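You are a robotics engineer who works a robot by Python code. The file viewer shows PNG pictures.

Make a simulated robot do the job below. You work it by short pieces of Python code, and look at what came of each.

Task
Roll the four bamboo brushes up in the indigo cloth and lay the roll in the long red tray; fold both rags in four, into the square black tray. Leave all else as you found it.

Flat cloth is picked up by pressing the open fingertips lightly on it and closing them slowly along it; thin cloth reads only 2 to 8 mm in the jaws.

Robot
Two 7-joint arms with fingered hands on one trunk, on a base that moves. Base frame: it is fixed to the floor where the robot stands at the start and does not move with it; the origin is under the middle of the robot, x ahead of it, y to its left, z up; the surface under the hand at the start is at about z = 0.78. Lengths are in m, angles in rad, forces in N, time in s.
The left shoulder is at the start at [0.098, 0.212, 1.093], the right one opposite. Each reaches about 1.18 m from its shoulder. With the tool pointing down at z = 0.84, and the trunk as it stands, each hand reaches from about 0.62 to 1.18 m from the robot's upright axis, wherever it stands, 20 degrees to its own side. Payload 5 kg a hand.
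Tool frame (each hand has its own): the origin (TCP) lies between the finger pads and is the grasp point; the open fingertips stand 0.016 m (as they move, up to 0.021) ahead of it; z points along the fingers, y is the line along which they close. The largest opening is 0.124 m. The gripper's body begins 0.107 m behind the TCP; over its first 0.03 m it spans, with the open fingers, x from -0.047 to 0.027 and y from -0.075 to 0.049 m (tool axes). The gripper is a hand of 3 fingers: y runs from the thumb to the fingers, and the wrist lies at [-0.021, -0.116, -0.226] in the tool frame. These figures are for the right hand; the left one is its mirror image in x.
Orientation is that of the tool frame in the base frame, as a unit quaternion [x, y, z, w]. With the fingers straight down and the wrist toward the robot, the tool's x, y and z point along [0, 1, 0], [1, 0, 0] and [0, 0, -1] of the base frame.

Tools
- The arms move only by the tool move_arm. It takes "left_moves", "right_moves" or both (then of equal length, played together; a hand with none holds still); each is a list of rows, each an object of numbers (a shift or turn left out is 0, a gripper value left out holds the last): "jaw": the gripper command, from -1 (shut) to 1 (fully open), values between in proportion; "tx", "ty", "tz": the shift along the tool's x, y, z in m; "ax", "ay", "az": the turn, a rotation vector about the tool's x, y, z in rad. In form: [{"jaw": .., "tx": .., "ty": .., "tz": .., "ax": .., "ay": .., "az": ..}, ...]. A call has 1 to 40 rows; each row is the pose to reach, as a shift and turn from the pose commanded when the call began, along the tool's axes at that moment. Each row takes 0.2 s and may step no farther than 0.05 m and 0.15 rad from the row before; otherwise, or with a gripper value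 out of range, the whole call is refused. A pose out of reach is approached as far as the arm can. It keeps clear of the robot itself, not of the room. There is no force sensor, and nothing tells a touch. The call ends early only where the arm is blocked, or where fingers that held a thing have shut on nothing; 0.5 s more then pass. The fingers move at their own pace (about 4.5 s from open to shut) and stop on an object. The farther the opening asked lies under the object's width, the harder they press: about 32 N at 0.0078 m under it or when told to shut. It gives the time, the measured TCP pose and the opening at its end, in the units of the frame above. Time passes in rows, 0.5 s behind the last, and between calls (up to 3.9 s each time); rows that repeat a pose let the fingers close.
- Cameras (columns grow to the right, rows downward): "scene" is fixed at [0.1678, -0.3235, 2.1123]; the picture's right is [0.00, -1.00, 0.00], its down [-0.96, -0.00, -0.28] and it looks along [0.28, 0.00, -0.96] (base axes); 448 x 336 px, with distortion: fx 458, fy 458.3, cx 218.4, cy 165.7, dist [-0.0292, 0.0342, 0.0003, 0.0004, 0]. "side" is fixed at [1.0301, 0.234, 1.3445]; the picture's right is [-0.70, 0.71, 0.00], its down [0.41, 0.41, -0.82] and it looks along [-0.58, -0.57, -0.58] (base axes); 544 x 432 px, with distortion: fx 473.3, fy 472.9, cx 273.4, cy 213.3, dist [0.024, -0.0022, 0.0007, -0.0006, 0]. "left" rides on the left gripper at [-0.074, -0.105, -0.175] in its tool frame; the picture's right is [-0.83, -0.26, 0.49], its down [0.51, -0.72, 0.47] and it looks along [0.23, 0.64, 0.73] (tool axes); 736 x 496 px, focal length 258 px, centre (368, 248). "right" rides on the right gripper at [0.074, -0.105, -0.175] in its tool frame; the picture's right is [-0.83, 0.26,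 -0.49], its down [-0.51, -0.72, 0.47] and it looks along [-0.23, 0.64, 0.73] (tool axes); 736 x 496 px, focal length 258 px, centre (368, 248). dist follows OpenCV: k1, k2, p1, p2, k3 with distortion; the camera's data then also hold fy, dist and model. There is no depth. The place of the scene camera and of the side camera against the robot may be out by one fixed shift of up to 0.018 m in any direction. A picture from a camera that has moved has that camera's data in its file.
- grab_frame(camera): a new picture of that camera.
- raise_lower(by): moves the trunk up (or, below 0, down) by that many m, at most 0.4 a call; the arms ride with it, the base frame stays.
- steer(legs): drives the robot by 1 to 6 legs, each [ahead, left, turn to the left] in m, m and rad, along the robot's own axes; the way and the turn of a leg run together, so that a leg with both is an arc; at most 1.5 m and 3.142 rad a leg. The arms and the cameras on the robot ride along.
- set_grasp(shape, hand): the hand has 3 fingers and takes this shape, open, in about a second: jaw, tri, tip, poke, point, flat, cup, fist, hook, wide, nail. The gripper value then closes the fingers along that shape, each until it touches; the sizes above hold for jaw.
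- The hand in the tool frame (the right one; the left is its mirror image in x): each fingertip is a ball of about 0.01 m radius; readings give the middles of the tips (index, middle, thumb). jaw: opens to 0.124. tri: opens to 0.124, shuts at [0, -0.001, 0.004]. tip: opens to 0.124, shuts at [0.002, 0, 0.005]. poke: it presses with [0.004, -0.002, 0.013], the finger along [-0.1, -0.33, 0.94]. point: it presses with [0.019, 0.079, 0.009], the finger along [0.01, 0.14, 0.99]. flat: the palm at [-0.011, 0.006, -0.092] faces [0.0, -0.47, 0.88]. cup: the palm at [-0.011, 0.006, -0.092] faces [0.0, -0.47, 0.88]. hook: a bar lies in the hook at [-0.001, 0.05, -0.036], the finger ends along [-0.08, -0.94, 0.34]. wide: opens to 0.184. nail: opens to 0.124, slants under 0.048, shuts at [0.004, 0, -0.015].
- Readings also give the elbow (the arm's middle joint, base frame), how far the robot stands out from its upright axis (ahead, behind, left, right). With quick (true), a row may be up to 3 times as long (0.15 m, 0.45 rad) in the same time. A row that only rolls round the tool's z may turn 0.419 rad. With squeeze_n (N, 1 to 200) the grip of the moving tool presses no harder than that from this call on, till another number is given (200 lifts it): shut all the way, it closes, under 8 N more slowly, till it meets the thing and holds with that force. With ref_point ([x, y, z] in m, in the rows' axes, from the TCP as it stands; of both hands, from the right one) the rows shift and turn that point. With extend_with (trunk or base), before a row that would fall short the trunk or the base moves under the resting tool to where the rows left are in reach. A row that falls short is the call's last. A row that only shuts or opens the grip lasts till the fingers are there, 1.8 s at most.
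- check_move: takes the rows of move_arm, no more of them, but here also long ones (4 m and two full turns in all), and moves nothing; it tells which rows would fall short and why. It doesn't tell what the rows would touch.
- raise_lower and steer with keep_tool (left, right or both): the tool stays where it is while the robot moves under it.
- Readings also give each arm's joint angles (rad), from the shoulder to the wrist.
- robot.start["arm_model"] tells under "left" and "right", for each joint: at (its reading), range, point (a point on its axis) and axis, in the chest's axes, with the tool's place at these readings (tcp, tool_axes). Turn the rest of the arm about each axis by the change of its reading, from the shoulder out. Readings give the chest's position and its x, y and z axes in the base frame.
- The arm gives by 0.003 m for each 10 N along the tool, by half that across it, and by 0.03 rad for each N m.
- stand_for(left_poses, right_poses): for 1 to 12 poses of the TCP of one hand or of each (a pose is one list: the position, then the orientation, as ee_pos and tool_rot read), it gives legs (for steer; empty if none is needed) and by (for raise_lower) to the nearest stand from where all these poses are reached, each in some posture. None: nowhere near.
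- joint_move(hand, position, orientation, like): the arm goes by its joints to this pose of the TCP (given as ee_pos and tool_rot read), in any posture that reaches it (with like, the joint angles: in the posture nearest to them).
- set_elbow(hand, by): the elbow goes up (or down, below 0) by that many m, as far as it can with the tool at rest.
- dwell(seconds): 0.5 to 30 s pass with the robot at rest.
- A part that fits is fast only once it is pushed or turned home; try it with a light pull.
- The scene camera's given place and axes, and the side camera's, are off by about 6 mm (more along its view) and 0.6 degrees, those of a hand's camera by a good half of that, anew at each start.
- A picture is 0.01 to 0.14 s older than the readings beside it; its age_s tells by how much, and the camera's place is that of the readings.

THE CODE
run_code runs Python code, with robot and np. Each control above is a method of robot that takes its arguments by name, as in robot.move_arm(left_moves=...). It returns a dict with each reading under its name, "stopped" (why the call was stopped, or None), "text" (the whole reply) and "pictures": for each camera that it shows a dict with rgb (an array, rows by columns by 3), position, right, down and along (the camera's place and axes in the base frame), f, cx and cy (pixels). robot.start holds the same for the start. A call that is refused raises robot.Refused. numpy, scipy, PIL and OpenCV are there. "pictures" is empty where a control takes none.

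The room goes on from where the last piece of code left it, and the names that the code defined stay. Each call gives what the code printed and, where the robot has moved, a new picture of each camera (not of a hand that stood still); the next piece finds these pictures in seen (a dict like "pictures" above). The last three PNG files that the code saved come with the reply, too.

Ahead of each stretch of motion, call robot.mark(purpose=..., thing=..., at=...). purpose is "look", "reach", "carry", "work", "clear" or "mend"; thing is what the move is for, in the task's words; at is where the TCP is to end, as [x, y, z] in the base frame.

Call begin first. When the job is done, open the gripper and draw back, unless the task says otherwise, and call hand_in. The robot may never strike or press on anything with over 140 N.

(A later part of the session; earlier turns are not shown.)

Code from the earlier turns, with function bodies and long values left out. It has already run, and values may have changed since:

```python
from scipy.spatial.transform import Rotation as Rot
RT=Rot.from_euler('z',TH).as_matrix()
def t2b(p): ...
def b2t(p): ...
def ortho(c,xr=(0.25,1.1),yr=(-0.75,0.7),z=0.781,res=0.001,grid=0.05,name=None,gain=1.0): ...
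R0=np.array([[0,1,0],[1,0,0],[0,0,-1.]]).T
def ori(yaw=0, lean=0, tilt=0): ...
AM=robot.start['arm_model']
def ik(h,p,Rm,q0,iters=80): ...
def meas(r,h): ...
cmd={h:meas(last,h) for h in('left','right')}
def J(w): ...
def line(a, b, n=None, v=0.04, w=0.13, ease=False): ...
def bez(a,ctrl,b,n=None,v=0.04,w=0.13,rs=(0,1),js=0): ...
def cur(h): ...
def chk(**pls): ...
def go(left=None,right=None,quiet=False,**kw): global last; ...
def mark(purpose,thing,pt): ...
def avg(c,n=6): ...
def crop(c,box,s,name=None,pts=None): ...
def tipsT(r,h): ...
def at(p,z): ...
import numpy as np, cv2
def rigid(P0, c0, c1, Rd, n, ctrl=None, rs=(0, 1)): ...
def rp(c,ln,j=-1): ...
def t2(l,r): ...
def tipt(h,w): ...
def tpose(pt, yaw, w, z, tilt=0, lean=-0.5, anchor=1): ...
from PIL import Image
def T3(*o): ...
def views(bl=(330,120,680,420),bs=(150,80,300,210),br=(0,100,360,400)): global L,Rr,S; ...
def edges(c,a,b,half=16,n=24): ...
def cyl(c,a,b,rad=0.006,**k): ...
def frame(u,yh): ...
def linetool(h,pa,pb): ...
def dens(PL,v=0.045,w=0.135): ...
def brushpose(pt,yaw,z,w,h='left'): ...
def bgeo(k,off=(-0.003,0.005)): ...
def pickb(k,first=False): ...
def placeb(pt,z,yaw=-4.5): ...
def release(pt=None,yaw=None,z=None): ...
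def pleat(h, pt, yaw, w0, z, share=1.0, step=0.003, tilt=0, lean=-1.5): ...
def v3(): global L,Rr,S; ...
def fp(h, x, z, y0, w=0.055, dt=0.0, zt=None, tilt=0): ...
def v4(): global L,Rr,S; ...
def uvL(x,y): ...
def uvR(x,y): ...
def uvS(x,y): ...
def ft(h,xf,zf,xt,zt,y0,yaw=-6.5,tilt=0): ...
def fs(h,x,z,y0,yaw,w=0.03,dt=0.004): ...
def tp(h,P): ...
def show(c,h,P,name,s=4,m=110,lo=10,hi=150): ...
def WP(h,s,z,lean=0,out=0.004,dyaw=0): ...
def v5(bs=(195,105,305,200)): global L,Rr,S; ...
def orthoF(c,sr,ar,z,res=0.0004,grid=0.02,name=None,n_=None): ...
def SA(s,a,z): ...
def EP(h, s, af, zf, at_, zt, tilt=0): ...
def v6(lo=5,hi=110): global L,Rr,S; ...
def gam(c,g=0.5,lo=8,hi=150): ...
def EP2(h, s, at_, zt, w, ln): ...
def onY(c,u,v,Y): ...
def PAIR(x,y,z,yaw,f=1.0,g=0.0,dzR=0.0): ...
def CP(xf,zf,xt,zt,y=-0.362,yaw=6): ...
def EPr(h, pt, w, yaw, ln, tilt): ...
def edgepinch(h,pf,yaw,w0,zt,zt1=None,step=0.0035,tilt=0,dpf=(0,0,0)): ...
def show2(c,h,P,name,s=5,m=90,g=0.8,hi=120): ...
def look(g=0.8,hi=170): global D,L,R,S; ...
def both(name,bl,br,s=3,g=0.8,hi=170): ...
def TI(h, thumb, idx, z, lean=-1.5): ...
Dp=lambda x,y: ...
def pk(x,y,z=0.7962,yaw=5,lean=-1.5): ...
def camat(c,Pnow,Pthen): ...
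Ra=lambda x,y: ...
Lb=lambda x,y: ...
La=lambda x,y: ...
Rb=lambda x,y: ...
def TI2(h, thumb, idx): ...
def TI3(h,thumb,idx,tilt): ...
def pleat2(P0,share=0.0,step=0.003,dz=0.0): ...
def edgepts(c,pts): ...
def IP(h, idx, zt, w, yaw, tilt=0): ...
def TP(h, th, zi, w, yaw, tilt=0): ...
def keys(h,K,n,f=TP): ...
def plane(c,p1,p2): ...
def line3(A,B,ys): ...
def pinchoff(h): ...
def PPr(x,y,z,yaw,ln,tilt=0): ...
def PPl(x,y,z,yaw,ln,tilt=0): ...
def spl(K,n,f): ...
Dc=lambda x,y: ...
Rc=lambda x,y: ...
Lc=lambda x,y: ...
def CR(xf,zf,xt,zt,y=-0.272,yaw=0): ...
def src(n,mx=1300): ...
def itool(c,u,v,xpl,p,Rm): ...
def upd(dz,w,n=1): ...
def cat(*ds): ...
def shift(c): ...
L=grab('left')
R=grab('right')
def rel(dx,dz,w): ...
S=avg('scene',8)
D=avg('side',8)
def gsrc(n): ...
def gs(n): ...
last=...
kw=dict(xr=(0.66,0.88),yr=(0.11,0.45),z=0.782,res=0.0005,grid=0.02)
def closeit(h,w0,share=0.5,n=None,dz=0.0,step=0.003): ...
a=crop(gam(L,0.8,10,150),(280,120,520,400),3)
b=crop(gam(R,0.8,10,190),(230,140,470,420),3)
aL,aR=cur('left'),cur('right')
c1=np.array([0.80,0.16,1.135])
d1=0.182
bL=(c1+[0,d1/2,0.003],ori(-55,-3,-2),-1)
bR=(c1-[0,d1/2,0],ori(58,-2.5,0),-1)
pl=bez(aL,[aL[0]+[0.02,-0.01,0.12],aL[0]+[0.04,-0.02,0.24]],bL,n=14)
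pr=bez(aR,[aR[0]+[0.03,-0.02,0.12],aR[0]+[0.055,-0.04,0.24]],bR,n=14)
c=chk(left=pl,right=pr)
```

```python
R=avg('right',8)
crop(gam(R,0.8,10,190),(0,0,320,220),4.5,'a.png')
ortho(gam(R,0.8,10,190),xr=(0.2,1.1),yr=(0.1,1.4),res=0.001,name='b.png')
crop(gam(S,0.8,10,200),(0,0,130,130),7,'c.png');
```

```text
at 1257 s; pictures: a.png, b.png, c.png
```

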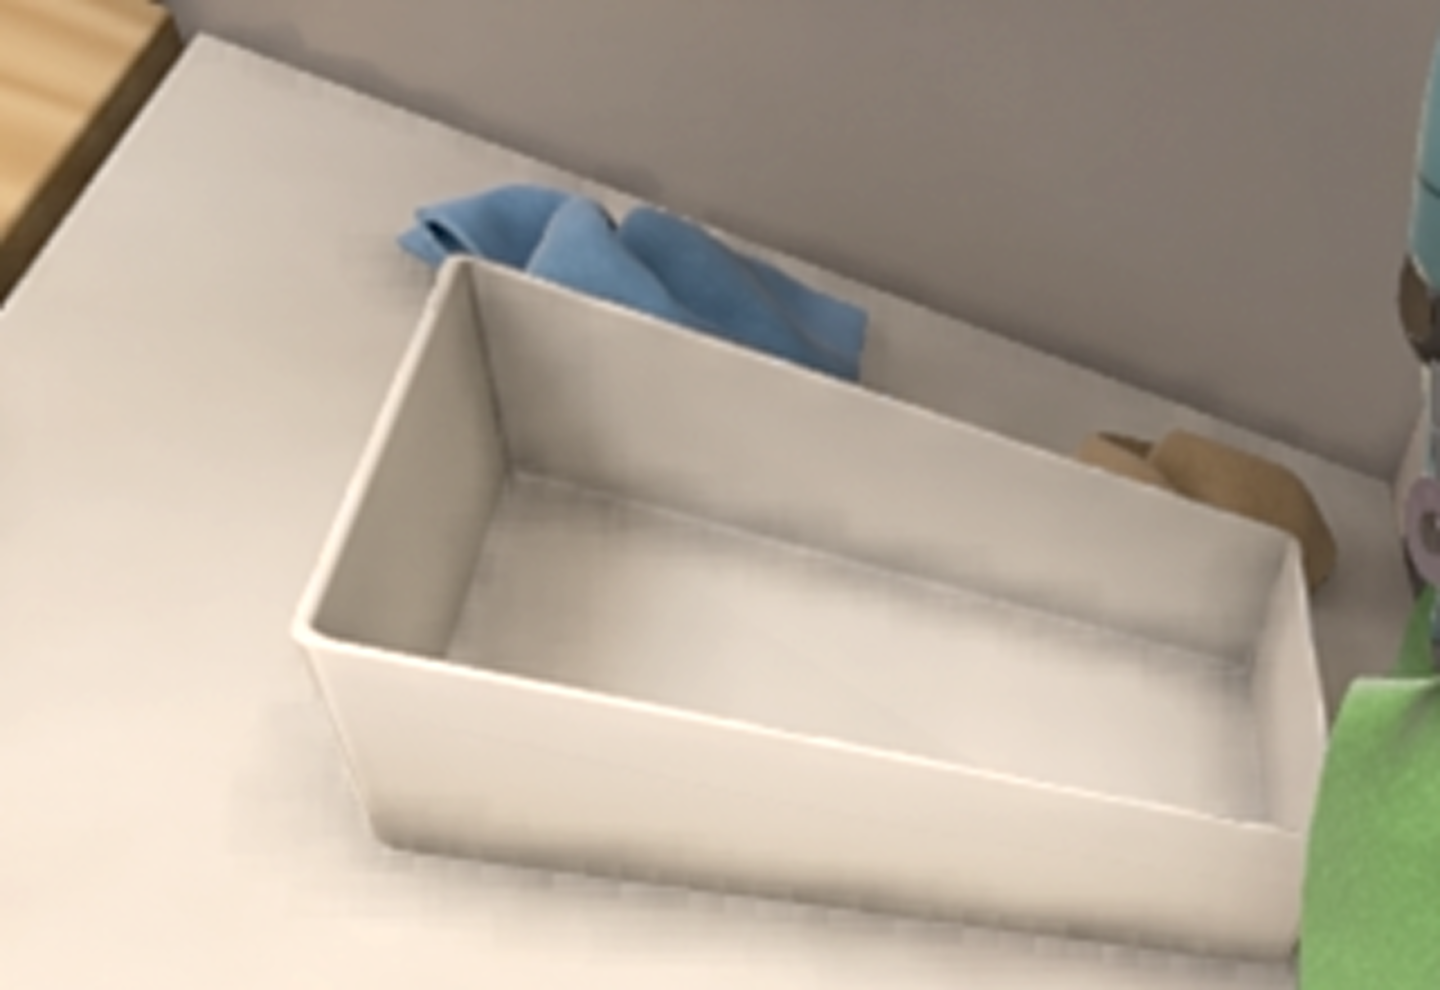

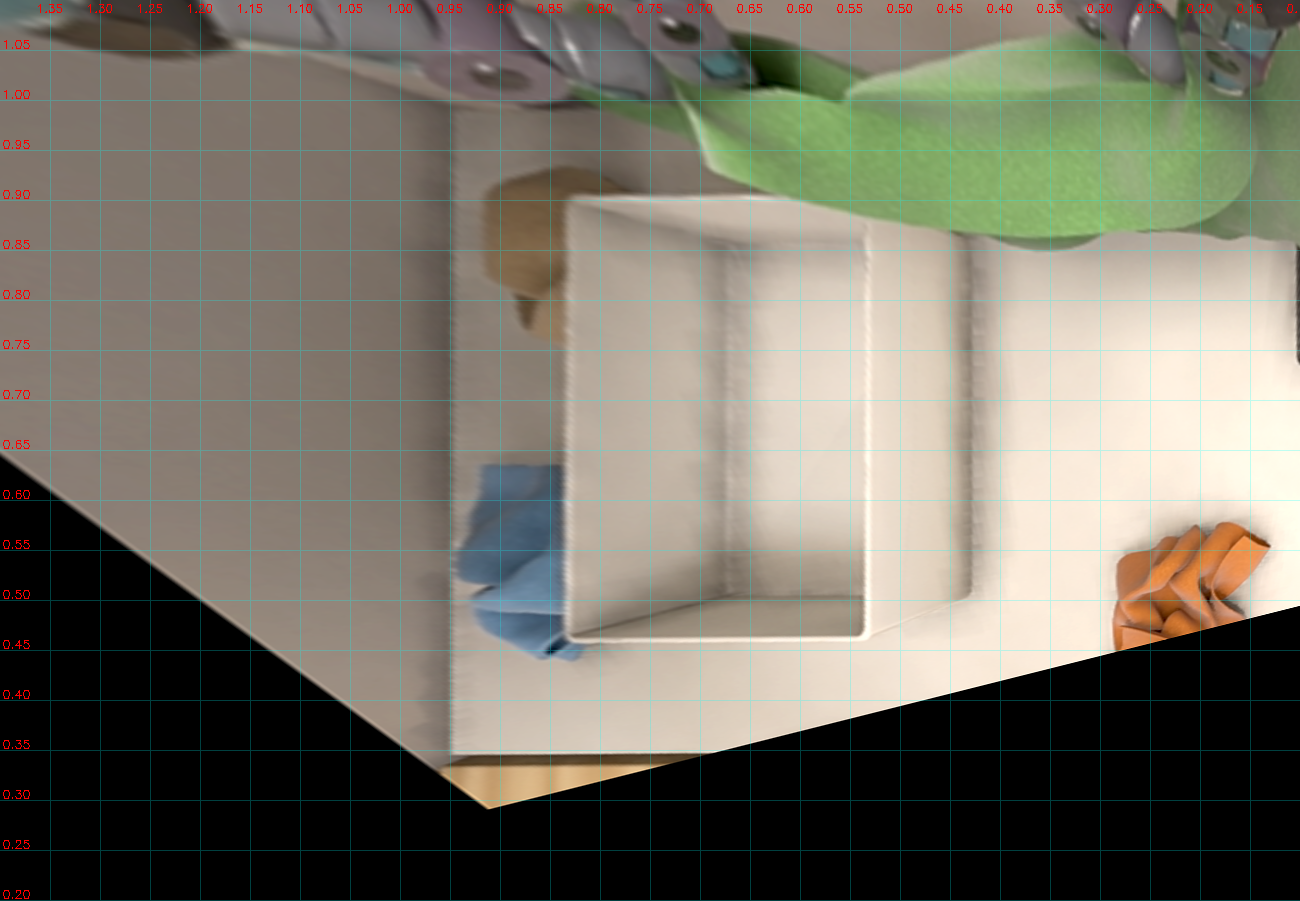

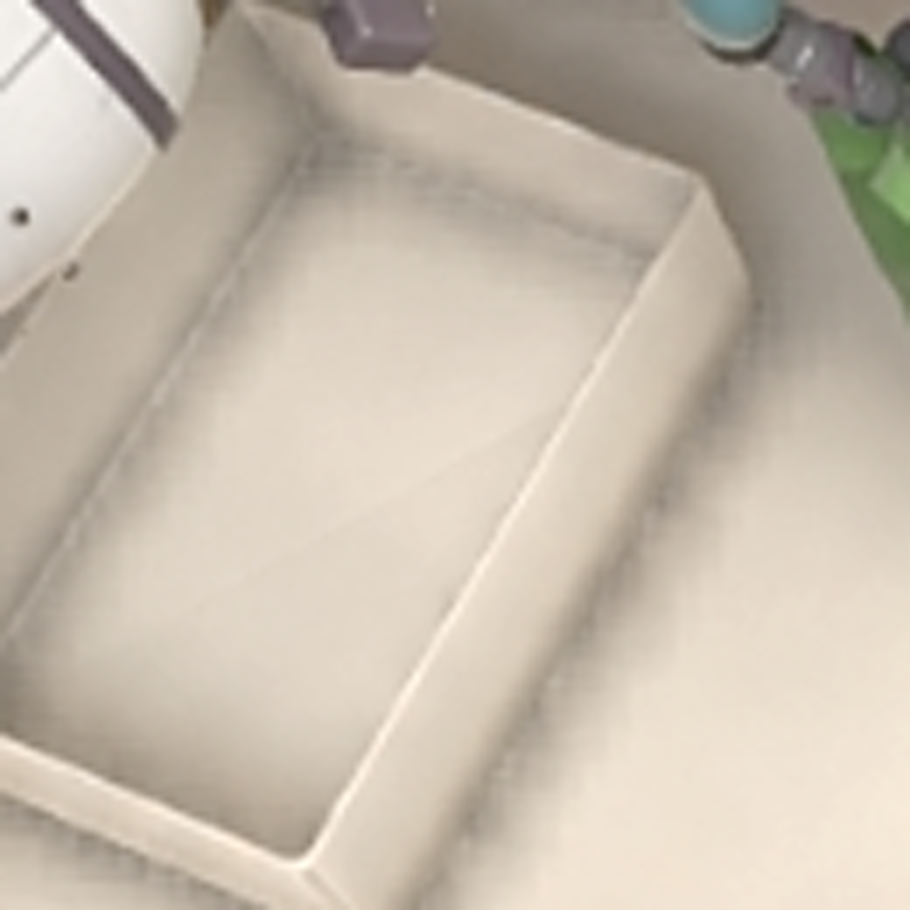

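```python
P0=robot.start['pictures']
print(robot.start['text'][:1500])
Image.fromarray(np.hstack([P0['left']['rgb'],P0['right']['rgb']])).save('a.png')
Image.fromarray(cv2.resize(P0['scene']['rgb'],None,fx=3,fy=3,interpolation=cv2.INTER_CUBIC)).save('b.png')
Image.fromarray(cv2.resize(P0['side']['rgb'],None,fx=2,fy=2,interpolation=cv2.INTER_CUBIC)).save('c.png')
```

```text
t: 0.0
left_ee_pos: [0.748, -0.0542, 1.0094]
left_tool_rot: [0.705, 0.709, 0.001, 0.002]
left_width: 0.1238
left_shape: jaw
left_fingertips: [[-0.0096, 0.0713, 0.0039], [0.0157, 0.0718, 0.0052], [-0.0004, -0.0721, 0.0021]]
left_joint angles: [2.238, 0.443, -1.312, 1.871, 1.04, -1.7, 1.326]
left_elbow: [0.544, 0.3861, 1.1198]
right_ee_pos: [0.5002, -0.6808, 0.9192]
right_tool_rot: [0.707, 0.707, 0.0, -0.004]
right_width: 0.1238
right_shape: jaw
right_fingertips: [[0.0092, 0.0712, 0.0045], [-0.0164, 0.0718, 0.0058], [0.0, -0.0715, 0.0022]]
right_joint angles: [1.283, 2.136, -0.967, 1.962, 2.021, -0.578, -0.161]
right_elbow: [-0.0279, -0.632, 1.2878]
trunk travel left (down, up): [-0.282, 0.282]
robot x, y, heading: [-0.0007, -0.0016, 0.003]
stands out: [0.84, 0.3, 0.46, 0.78]
chest position: [0.0815, 0.0001, 1.1046]
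chest axes: [[0.8107, 0.0001, -0.5854], [-0.0001, 1.0, 0.0], [0.5854, 0.0001, 0.8107]]
at 1257 s; pictures: a.png, b.png, c.png
```

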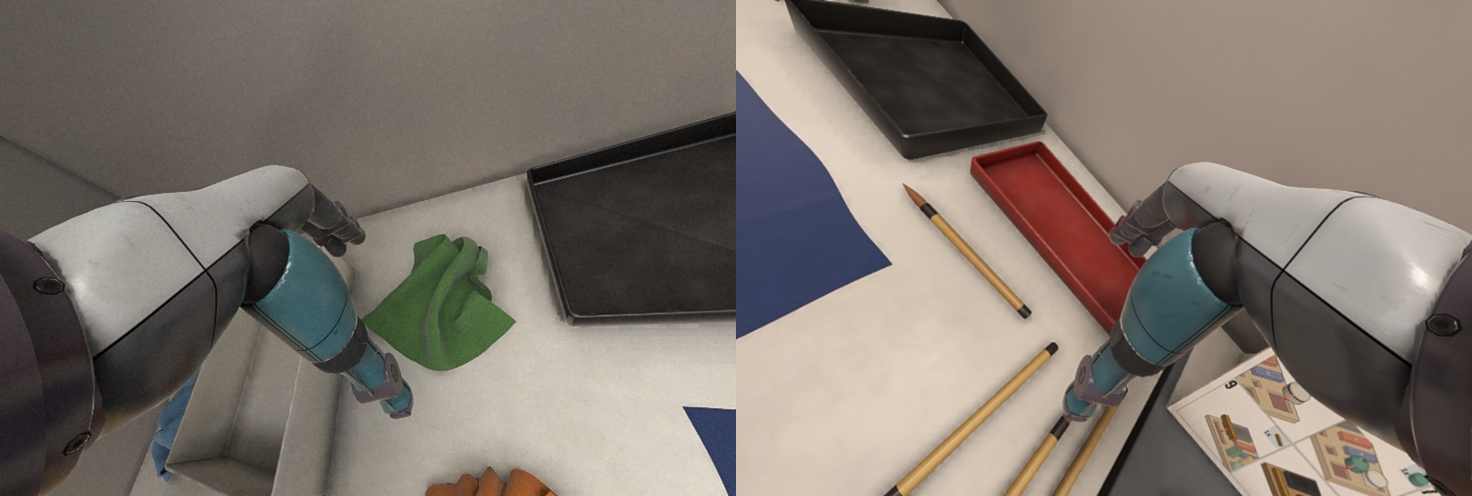

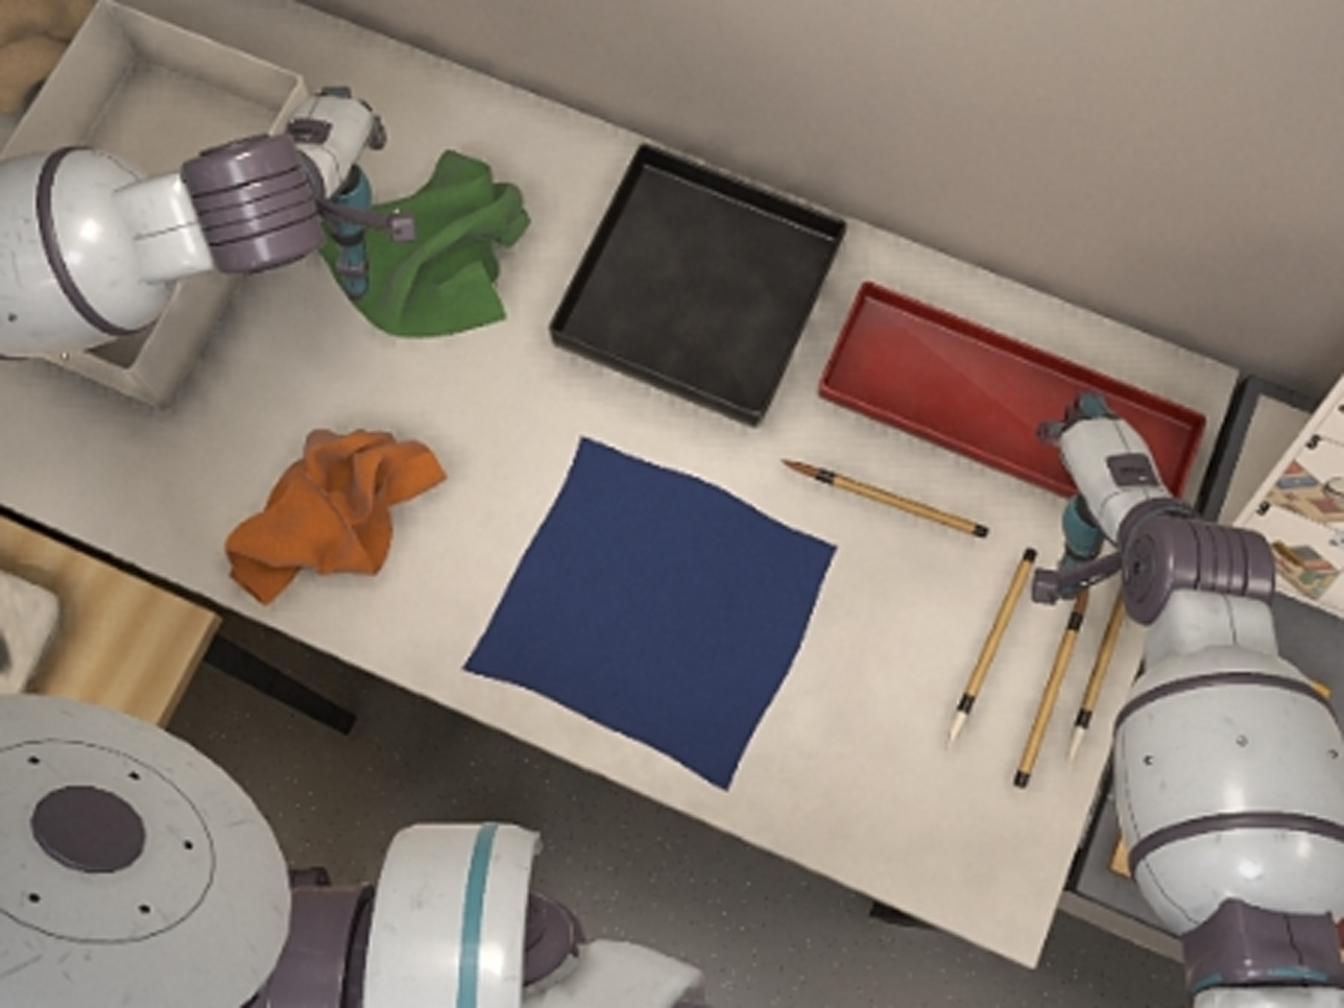

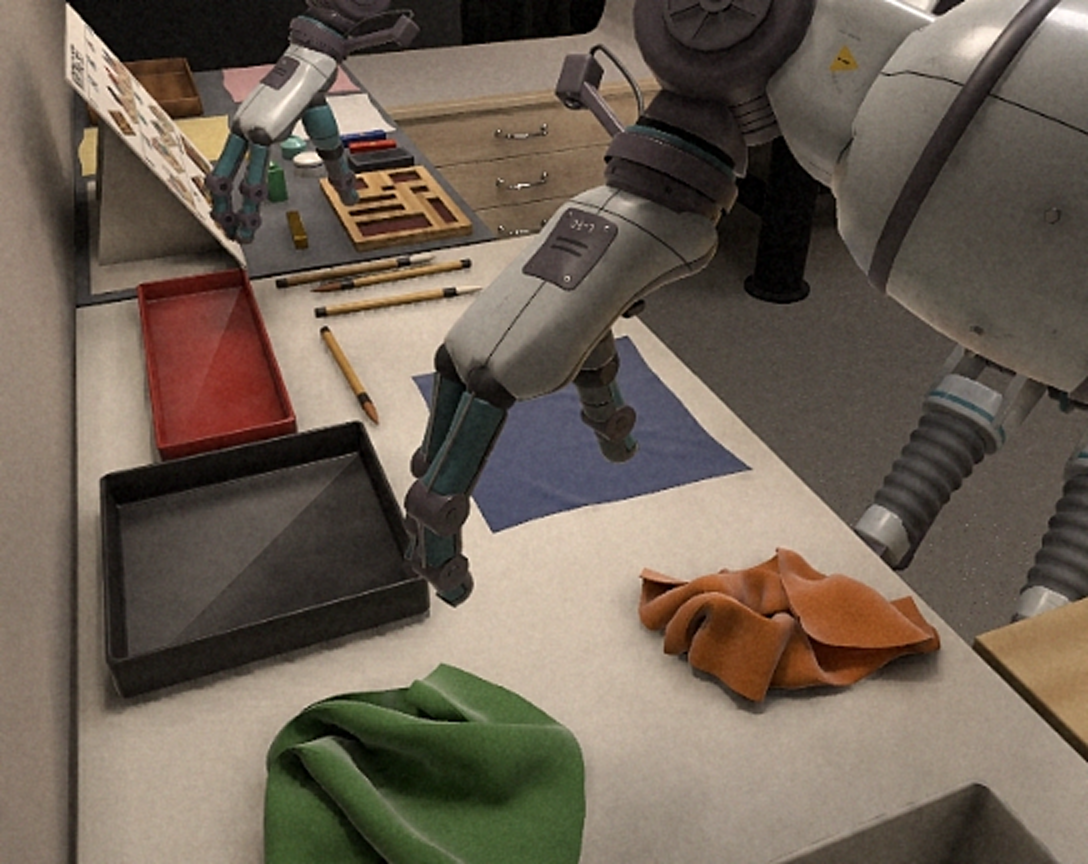

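```python
a=crop(gam(L,0.8,10,150),(330,130,490,400),3.5);b=crop(gam(R,0.8,10,190),(260,120,420,390),3.5)
Image.fromarray(np.hstack([a,b])).save('a.png')
crop(gam(S,0.8,10,200),(100,0,240,95),8,'b.png')
print('BL',T3((L,441,381),(D,189,374)))
print('BR',T3((R,328,382),(S,216,70)),T3((R,328,382),(L,458,213)))
```

```text
BL (array([0.8152, 0.2852, 0.8901]), [0.0007, 0.0007])
BR (array([0.8336, 0.0234, 0.9618]), [0.005, 0.005]) (array([0.8184, 0.0254, 0.9531]), [0.0126, 0.0126])
at 1257 s; pictures: a.png, b.png
```

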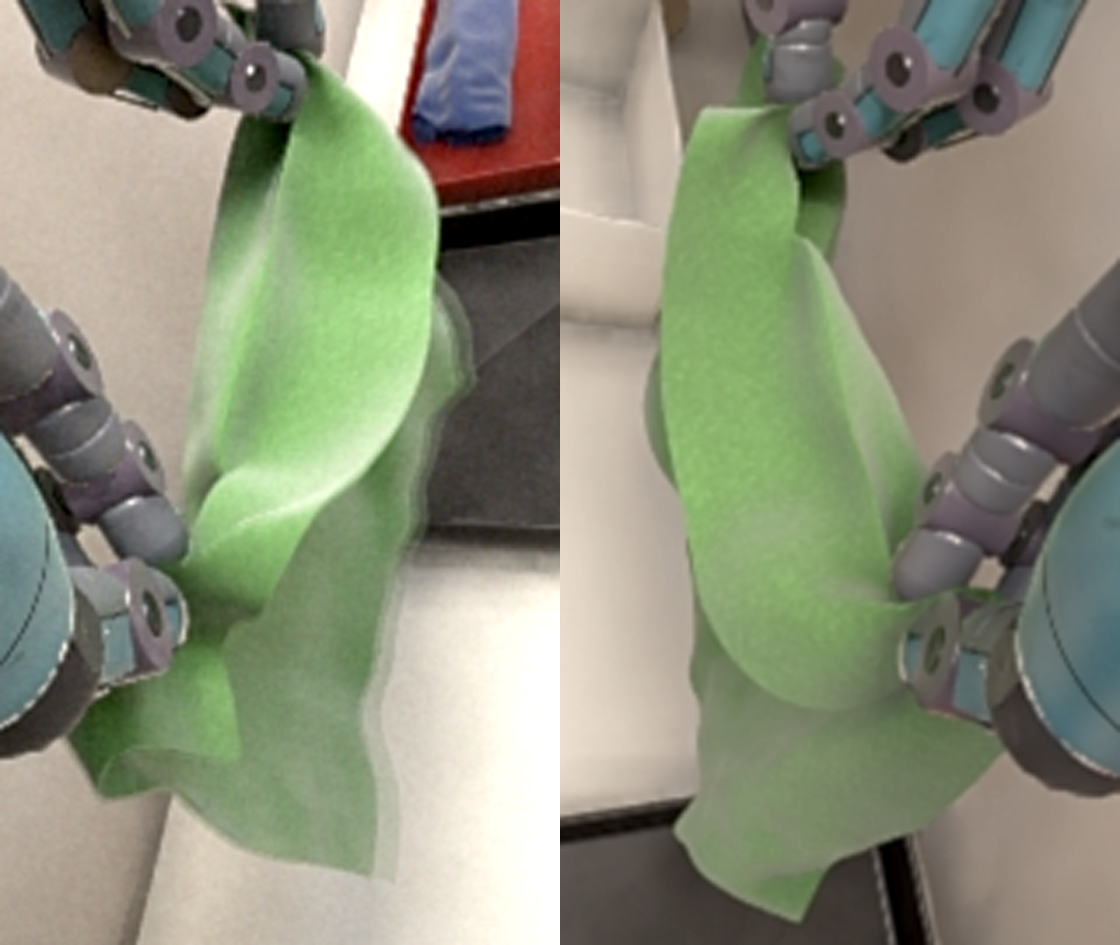

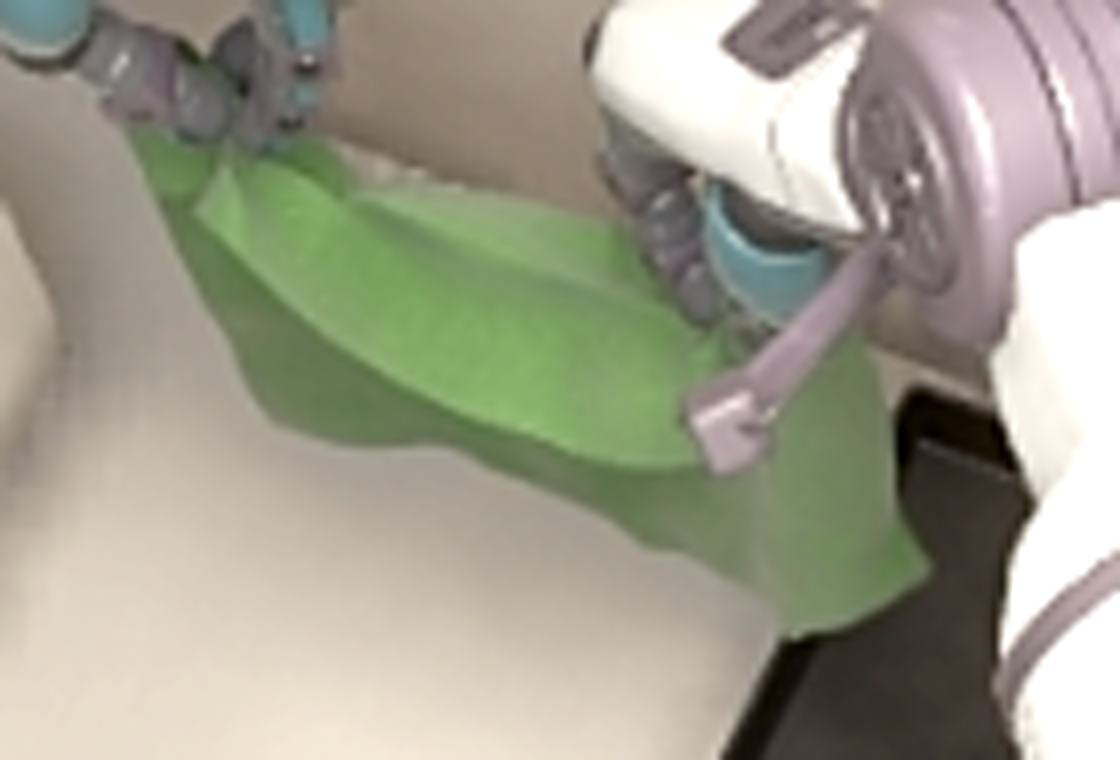

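```python
def bp(p,Rm): return [float(x) for x in t2b(p)]+[float(x) for x in Rot.from_matrix(RT@Rm).as_quat()]
Yc=-0.31
LP=[bp((0.75,Yc+0.09,1.08),ori(-50,-3)),bp((0.43,Yc+0.09,0.80),ori(-45,-3)),bp((0.41,Yc,0.795),ori(-90,-1.5)),bp((0.35,Yc,0.95),ori(-90,-1.5)),bp((0.35,Yc+0.1,0.80),ori(-90,-28)),bp((0.355,Yc+0.08,0.78),ori(-12,-32,10)),bp((0.40,Yc+0.08,0.9),ori(-12,-10,10))]
RP=[bp((0.75,Yc-0.09,1.04),ori(58,-3)),bp((0.47,Yc-0.09,0.80),ori(60,-3)),bp((0.66,Yc,0.795),ori(90,-1.5)),bp((0.60,Yc,0.95),ori(90,-1.5)),bp((0.60,Yc+0.1,0.80),ori(90,28)),bp((0.355,Yc-0.03,0.78),ori(12,-32,-10)),bp((0.40,Yc-0.03,0.9),ori(12,-10,-10))]
r=robot.stand_for(left_poses=LP,right_poses=RP);print(r['text'])
r=robot.stand_for(left_poses=LP[:4],right_poses=RP[:4]);print(r['text'])
r=robot.stand_for(left_poses=LP[5:],right_poses=RP[5:]);print(r['text'])
am=robot.start['arm_model'];print(am['left'])
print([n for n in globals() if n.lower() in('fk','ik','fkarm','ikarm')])
```

```text
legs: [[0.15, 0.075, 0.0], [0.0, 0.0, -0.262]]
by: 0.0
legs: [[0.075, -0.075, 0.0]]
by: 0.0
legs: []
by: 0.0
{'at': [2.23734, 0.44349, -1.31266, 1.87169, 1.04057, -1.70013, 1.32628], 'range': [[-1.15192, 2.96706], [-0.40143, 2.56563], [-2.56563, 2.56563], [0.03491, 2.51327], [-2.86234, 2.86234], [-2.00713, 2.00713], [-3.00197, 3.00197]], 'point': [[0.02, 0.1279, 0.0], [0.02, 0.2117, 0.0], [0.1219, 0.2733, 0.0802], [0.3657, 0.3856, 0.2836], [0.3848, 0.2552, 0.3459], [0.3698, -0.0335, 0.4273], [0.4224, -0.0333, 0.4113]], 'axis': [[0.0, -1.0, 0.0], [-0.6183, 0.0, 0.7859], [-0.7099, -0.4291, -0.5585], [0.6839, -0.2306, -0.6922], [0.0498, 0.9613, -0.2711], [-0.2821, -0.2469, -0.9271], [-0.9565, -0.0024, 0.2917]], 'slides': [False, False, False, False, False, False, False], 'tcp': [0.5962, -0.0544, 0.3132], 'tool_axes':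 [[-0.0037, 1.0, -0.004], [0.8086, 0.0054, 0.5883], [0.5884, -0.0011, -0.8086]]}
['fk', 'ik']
at 1257 s; pictures: scene, side
```

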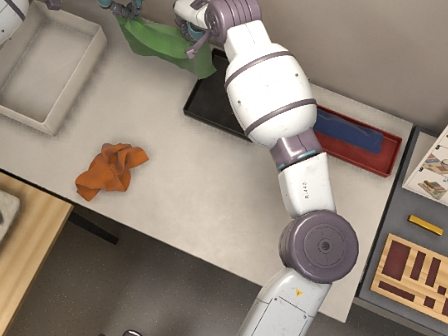

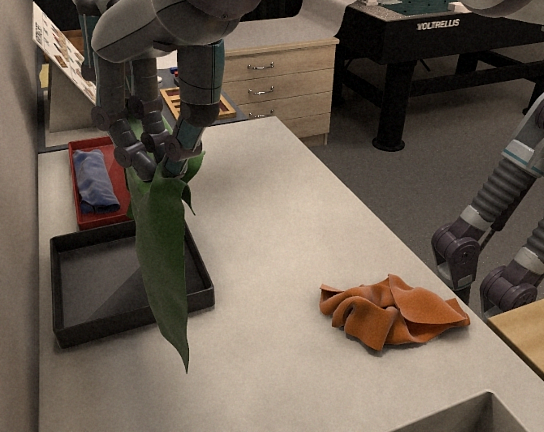

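```python
bx,by,bh=last['robot x, y, heading']
def Rzr(a): return Rot.from_euler('z',a).as_matrix()
CP=Rzr(bh).T@(np.array(last['chest position'])-[bx,by,0]);CA=Rzr(bh).T@np.array(last['chest axes']).T
print(CP,CA.round(2))
def tochest(p,Rm,base):
    Rb=Rzr(np.radians(base[2]) if len(base)>2 else 0);o=np.array([base[0],base[1],0])+Rb@CP;A=Rb@CA
    return A.T@(np.array(p)-o),A.T@Rm
def track(h,poses,base,q0=None):
    q=np.array(last[h+'_joint angles'] if q0 is None else q0);rg=np.array(AM[h]['range']);out=[];prev=None
    for p,Rm in poses:
        seq=[(p,Rm)] if prev is None else [(a[0],a[1]) for a in line((prev[0],prev[1],0),(p,Rm,0),n=4)]
        for pp,RR in seq:
            pc,Rc=tochest(pp,RR,base);q,ok=ik(h,pc,Rc,q)
        m=np.minimum(q-rg[:,0],rg[:,1]-q);out.append('%s%.2f/j%d'%('' if ok else 'X',m.min(),m.argmin()+1));prev=(np.array(p),Rm)
    return out
KL=[((0.75,Yc+0.09,1.08),ori(-50,-3)),((0.43,Yc+0.09,0.80),ori(-45,-3)),((0.41,Yc,0.795),ori(-90,-1.5)),((0.35,Yc,0.95),ori(-90,-1.5)),((0.35,Yc+0.1,0.80),ori(-90,-28)),((0.355,Yc+0.08,0.78),ori(-12,-32,10)),((0.40,Yc+0.08,0.9),ori(-12,-10,10))]
KR=[((0.75,Yc-0.09,1.04),ori(58,-3)),((0.47,Yc-0.09,0.80),ori(60,-3)),((0.66,Yc,0.795),ori(90,-1.5)),((0.60,Yc,0.95),ori(90,-1.5)),((0.60,Yc+0.1,0.80),ori(90,28)),((0.355,Yc-0.03,0.78),ori(12,-32,-10)),((0.40,Yc-0.03,0.9),ori(12,-10,-10))]
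for base in[(-0.10,-0.3),(-0.17,-0.3),(-0.22,-0.3),(-0.27,-0.3),(-0.22,-0.2),(-0.27,-0.2)]:
    print(base);print('  L',track('left',KL,base));print('  R',track('right',KR,base))
```

```text
[ 0.0356 -0.0005  1.3019] [[ 0.93  0.01  0.37]
 [-0.01  1.   -0.  ]
 [-0.37  0.    0.93]]
(-0.1, -0.3)
  L ['0.85/j3', '0.32/j4', '0.05/j3', '0.14/j3', '0.30/j3', '0.21/j4', 'X0.05/j4']
  R ['1.07/j3', '0.48/j4', '0.89/j5', '0.88/j4', '0.57/j2', '0.22/j4', '0.06/j4']
(-0.17, -0.3)
  L ['0.90/j3', '0.48/j4', '0.35/j3', '0.30/j3', '0.35/j5', '0.30/j4', 'X0.05/j3']
  R ['0.94/j2', '0.65/j4', '0.76/j2', '0.90/j5', '0.50/j2', '0.31/j4', '0.20/j4']
(-0.22, -0.3)
  L ['0.84/j2', '0.60/j4', '0.50/j3', '0.46/j3', '0.34/j5', '0.29/j5', 'X0.05/j3']
  R ['0.81/j2', '0.79/j4', '0.61/j4', '0.86/j2', '0.40/j2', '0.39/j4', '0.31/j4']
(-0.27, -0.3)
  L ['0.58/j4', '0.63/j3', '0.64/j3', '0.60/j3', '0.35/j5', '0.24/j5', 'X0.05/j3']
  R ['0.33/j4', '0.93/j4', 'X0.12/j4', '0.75/j2', 'X0.12/j4', 'X0.05/j5', 'X0.05/j5']
(-0.22, -0.2)
  L ['0.70/j2', '0.62/j3', '0.05/j3', '0.05/j3', '0.48/j3', '0.42/j4', '0.35/j4']
  R ['0.77/j4', '0.81/j4', '0.64/j4', '0.85/j6', '0.60/j2', '0.38/j4', '0.29/j4']
(-0.27, -0.2)
  L ['0.50/j4', '0.60/j3', '0.60/j3', '0.56/j3', '0.50/j5', '0.20/j5', 'X0.05/j3']
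  R ['X0.12/j4', '0.96/j4', 'X0.12/j4', '0.76/j6', '0.47/j2', '0.47/j4', '0.41/j4']
at 1257 s; pictures: none, as the robot has not moved
```

```python
def steer_to(X,Y,**kw):
    global last
    x,y,hd=last['robot x, y, heading'];d=Rzr(hd).T@(t2b([X,Y,0])-[x,y,0])
    r=robot.steer(legs=[[float(d[0]),float(d[1]),float(-0.413-hd)]],**kw);last=r
    print('base',r['stopped'],b2t(list(r['robot x, y, heading'][:2])+[0]),r['robot x, y, heading'][2])
    for h in('left','right'): cmd[h]=meas(r,h);print(h,cmd[h][0])
    return r
mark('carry','green rag',(0.70,0.01,1.137))
r=steer_to(-0.20,-0.30)
def ypr(Rm):
    e=Rot.from_matrix(Rm@R0.T).as_euler('ZYX',degrees=True);return (e*[1,1,-1]).round(1)
print(ypr(cmd['left'][1]),ypr(cmd['right'][1]))
```

```text
base None [-0.2035 -0.2974  0.    ] -0.417
left [0.7065 0.0066 1.1369]
right [ 0.7053 -0.1748  1.134 ]
[-55.7  -3.   -1.8] [57.7 -2.3 -0.1]
at 1260 s; pictures: scene, right, left, side
```

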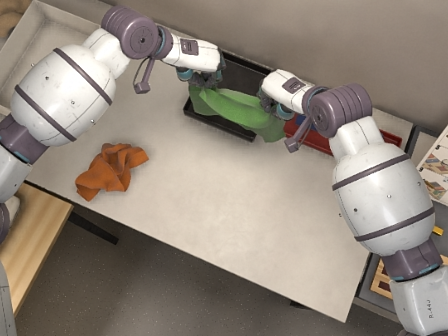

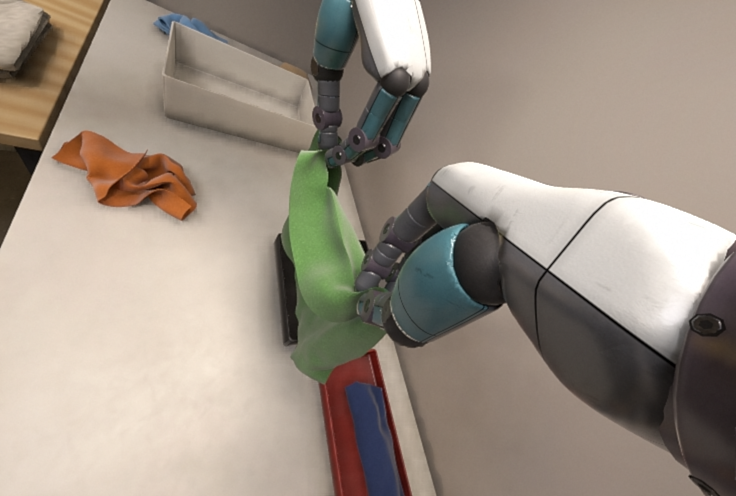

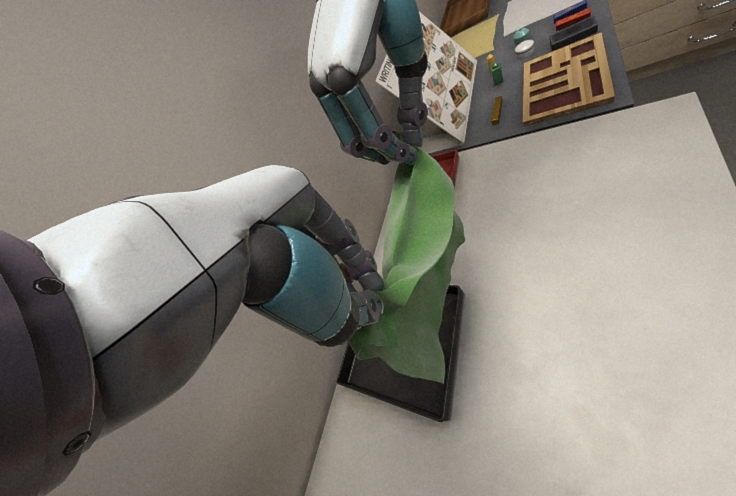

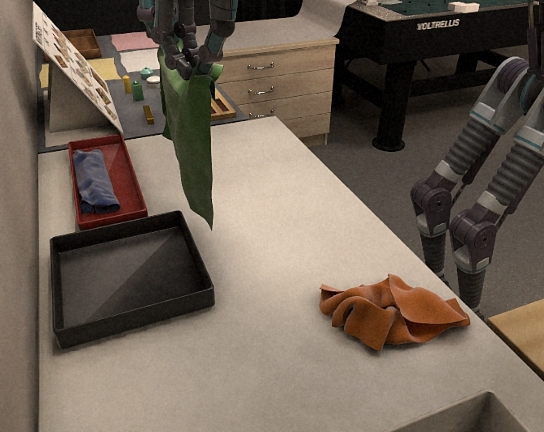

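```python
def Ry(d): return Rot.from_euler('y',d,degrees=True).as_matrix()
aL,aR=cur('left'),cur('right')
yl=-0.222
K=[(0.708,-0.02,1.136),(0.714,-0.06,1.132),(0.724,-0.10,1.126),(0.736,-0.14,1.117),(0.748,-0.18,1.103),(0.756,-0.208,1.083),(0.755,yl,1.058),(0.738,yl,1.034),(0.712,yl,1.014),(0.682,yl,0.996),(0.65,yl,0.977),(0.617,yl,0.956),(0.585,yl,0.934),(0.553,yl,0.911),(0.522,yl,0.888),(0.493,yl,0.867),(0.468,yl,0.850),(0.450,yl,0.838),(0.441,yl,0.832)]
pl=[];pr=[]
for i,k in enumerate(K):
    s=np.clip((i+1)/6,0,1);u=np.clip((i-7)/10,0,1);sk=np.radians(13.5)*s;th=np.radians(90)*u
    d=0.182*np.array([np.sin(sk)*np.sin(th),-np.cos(sk),-np.sin(sk)*np.cos(th)])
    pit=Ry(15*np.clip((i-11)/7,0,1));yw=13.5*np.sin(th)
    pl.append((np.array(k),pit@ori(-55.5+yw,-3,-2),-1));pr.append((np.array(k)+d-[0,0,0.003],pit@ori(58+yw*0.5,-2.5,0),-1))
c=chk(left=pl,right=pr)
if 'every row' in c['text']:
    mark('work','green rag, lay it flat',pl[-1][0])
    go(**dens(dict(left=pl,right=pr)))
    look()
    kw=dict(xr=(0.34,0.78),yr=(-0.52,-0.1),z=0.782,res=0.0006,grid=0.02)
    Image.fromarray(np.hstack([ortho(gam(S,0.8,10,220),**kw),ortho(gam(D,0.8,10,220),**kw)])).save('a.png')
    a=crop(gam(L,0.8,10,150),(250,110,520,430),2.8);b=crop(gam(R,0.8,10,190),(220,110,490,430),2.8);Image.fromarray(np.hstack([a,b])).save('b.png')
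```

```text
CHECK every row is in reach
left fingertips at the last pose, as now bent (base frame): [[0.311, -0.394, 0.828], [0.333, -0.382, 0.825], [0.311, -0.375, 0.832]]
right fingertips at the last pose, as now bent (base frame): [[0.284, -0.544, 0.827], [0.299, -0.564, 0.822], [0.278, -0.562, 0.829]]
t 1266.0 left at [ 0.4411 -0.222   0.8317] err mm [ 0.1 -0.  -0.3] rot [ 0.002  0.005 -0.001] w 0.0056 tips [[-0.0086, 0.0113, 0.0045], [0.016, 0.0101, 0.0024], [-0.0012, -0.0067, 0.0006]]
t 1266.0 right at [ 0.4838 -0.3989  0.8294] err mm [0.3 0.1 0.4] rot [ 0.002 -0.003 -0.002] w 0.0059 tips [[0.0103, 0.0115, 0.0039], [-0.0149, 0.0101, 0.0034], [0.001, -0.0046, 0.001]]
at 1266 s; pictures: scene, right, left, side, a.png, b.png
```

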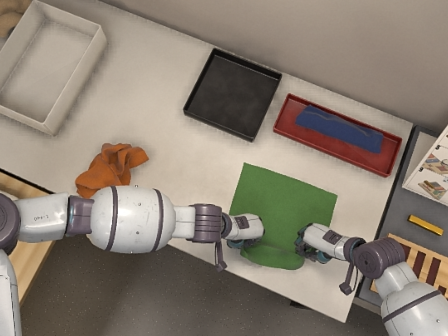

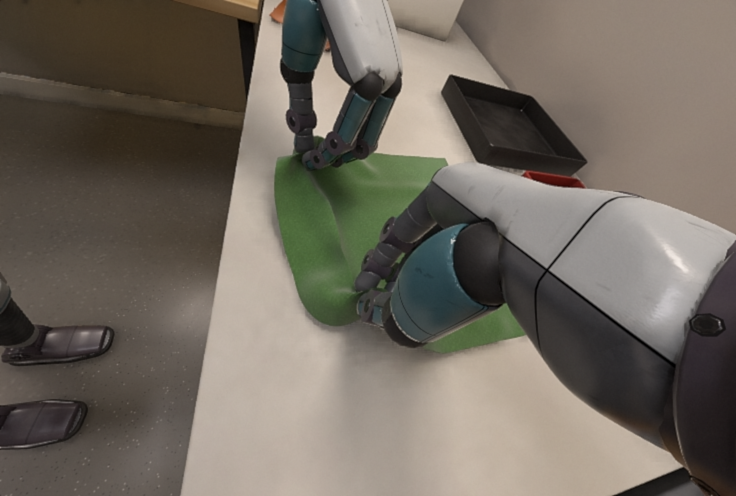

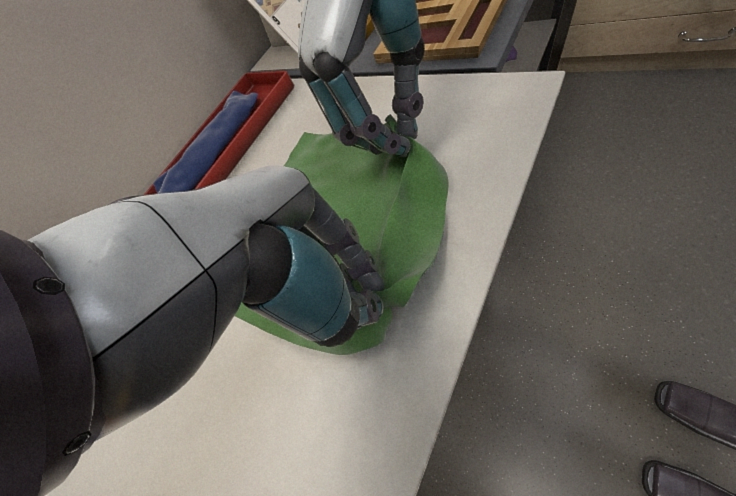

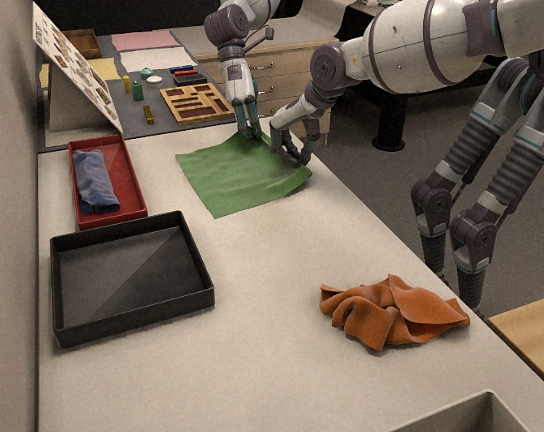

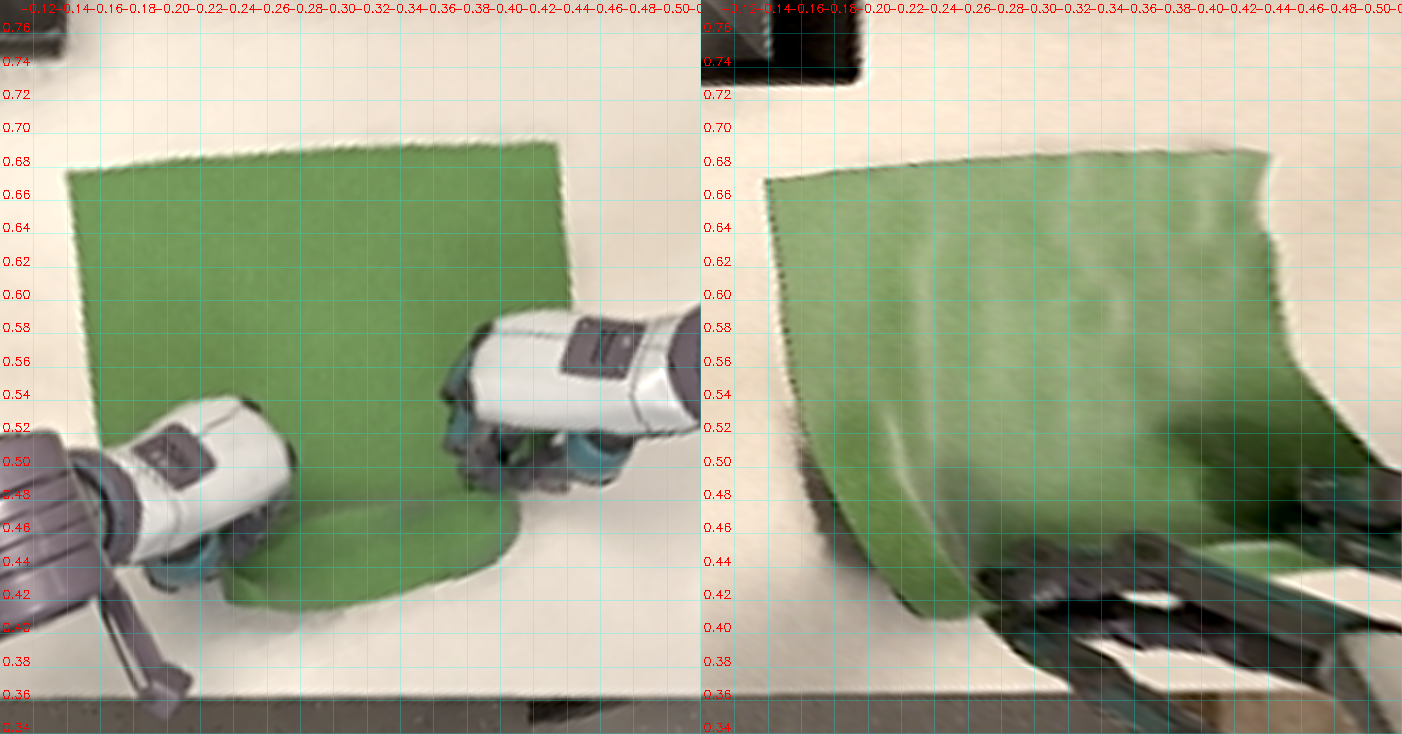

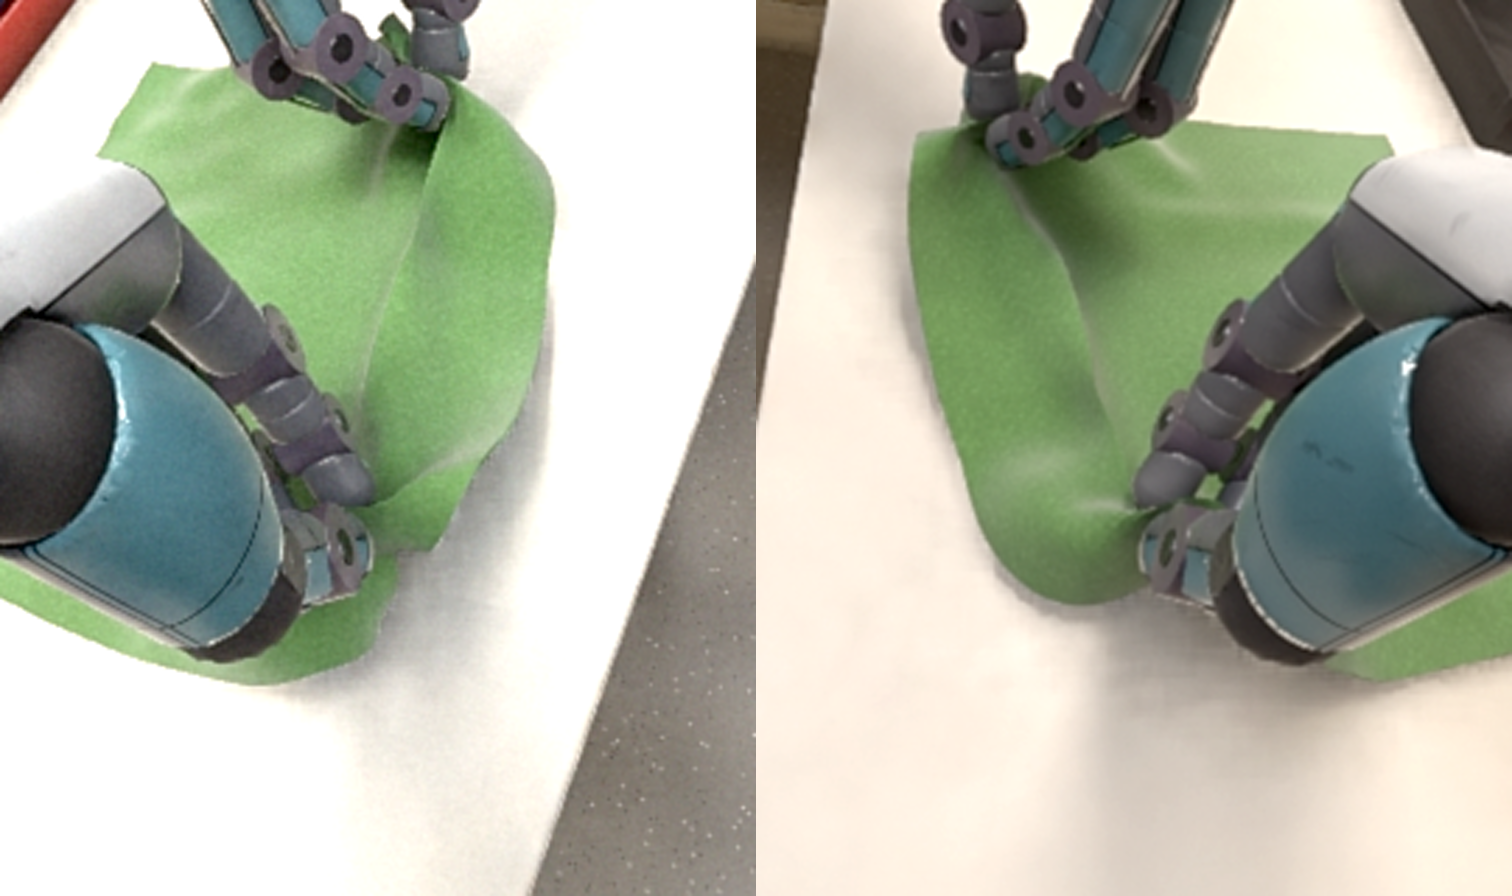

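```python
D=avg('side',8)
crop(gam(D,0.7,10,200),(215,110,335,210),9,'a.png')
a=crop(gam(L,0.7,10,140),(310,250,450,370),5.5);b=crop(gam(L,0.7,10,140),(350,100,490,220),5.5);c=crop(gam(R,0.7,10,180),(290,250,430,370),5.5);d=crop(gam(R,0.7,10,180),(250,110,390,230),5.5)
Image.fromarray(np.vstack([np.hstack([a,d]),np.hstack([c,b])])).save('b.png')
```

```text
at 1266 s; pictures: a.png, b.png
```

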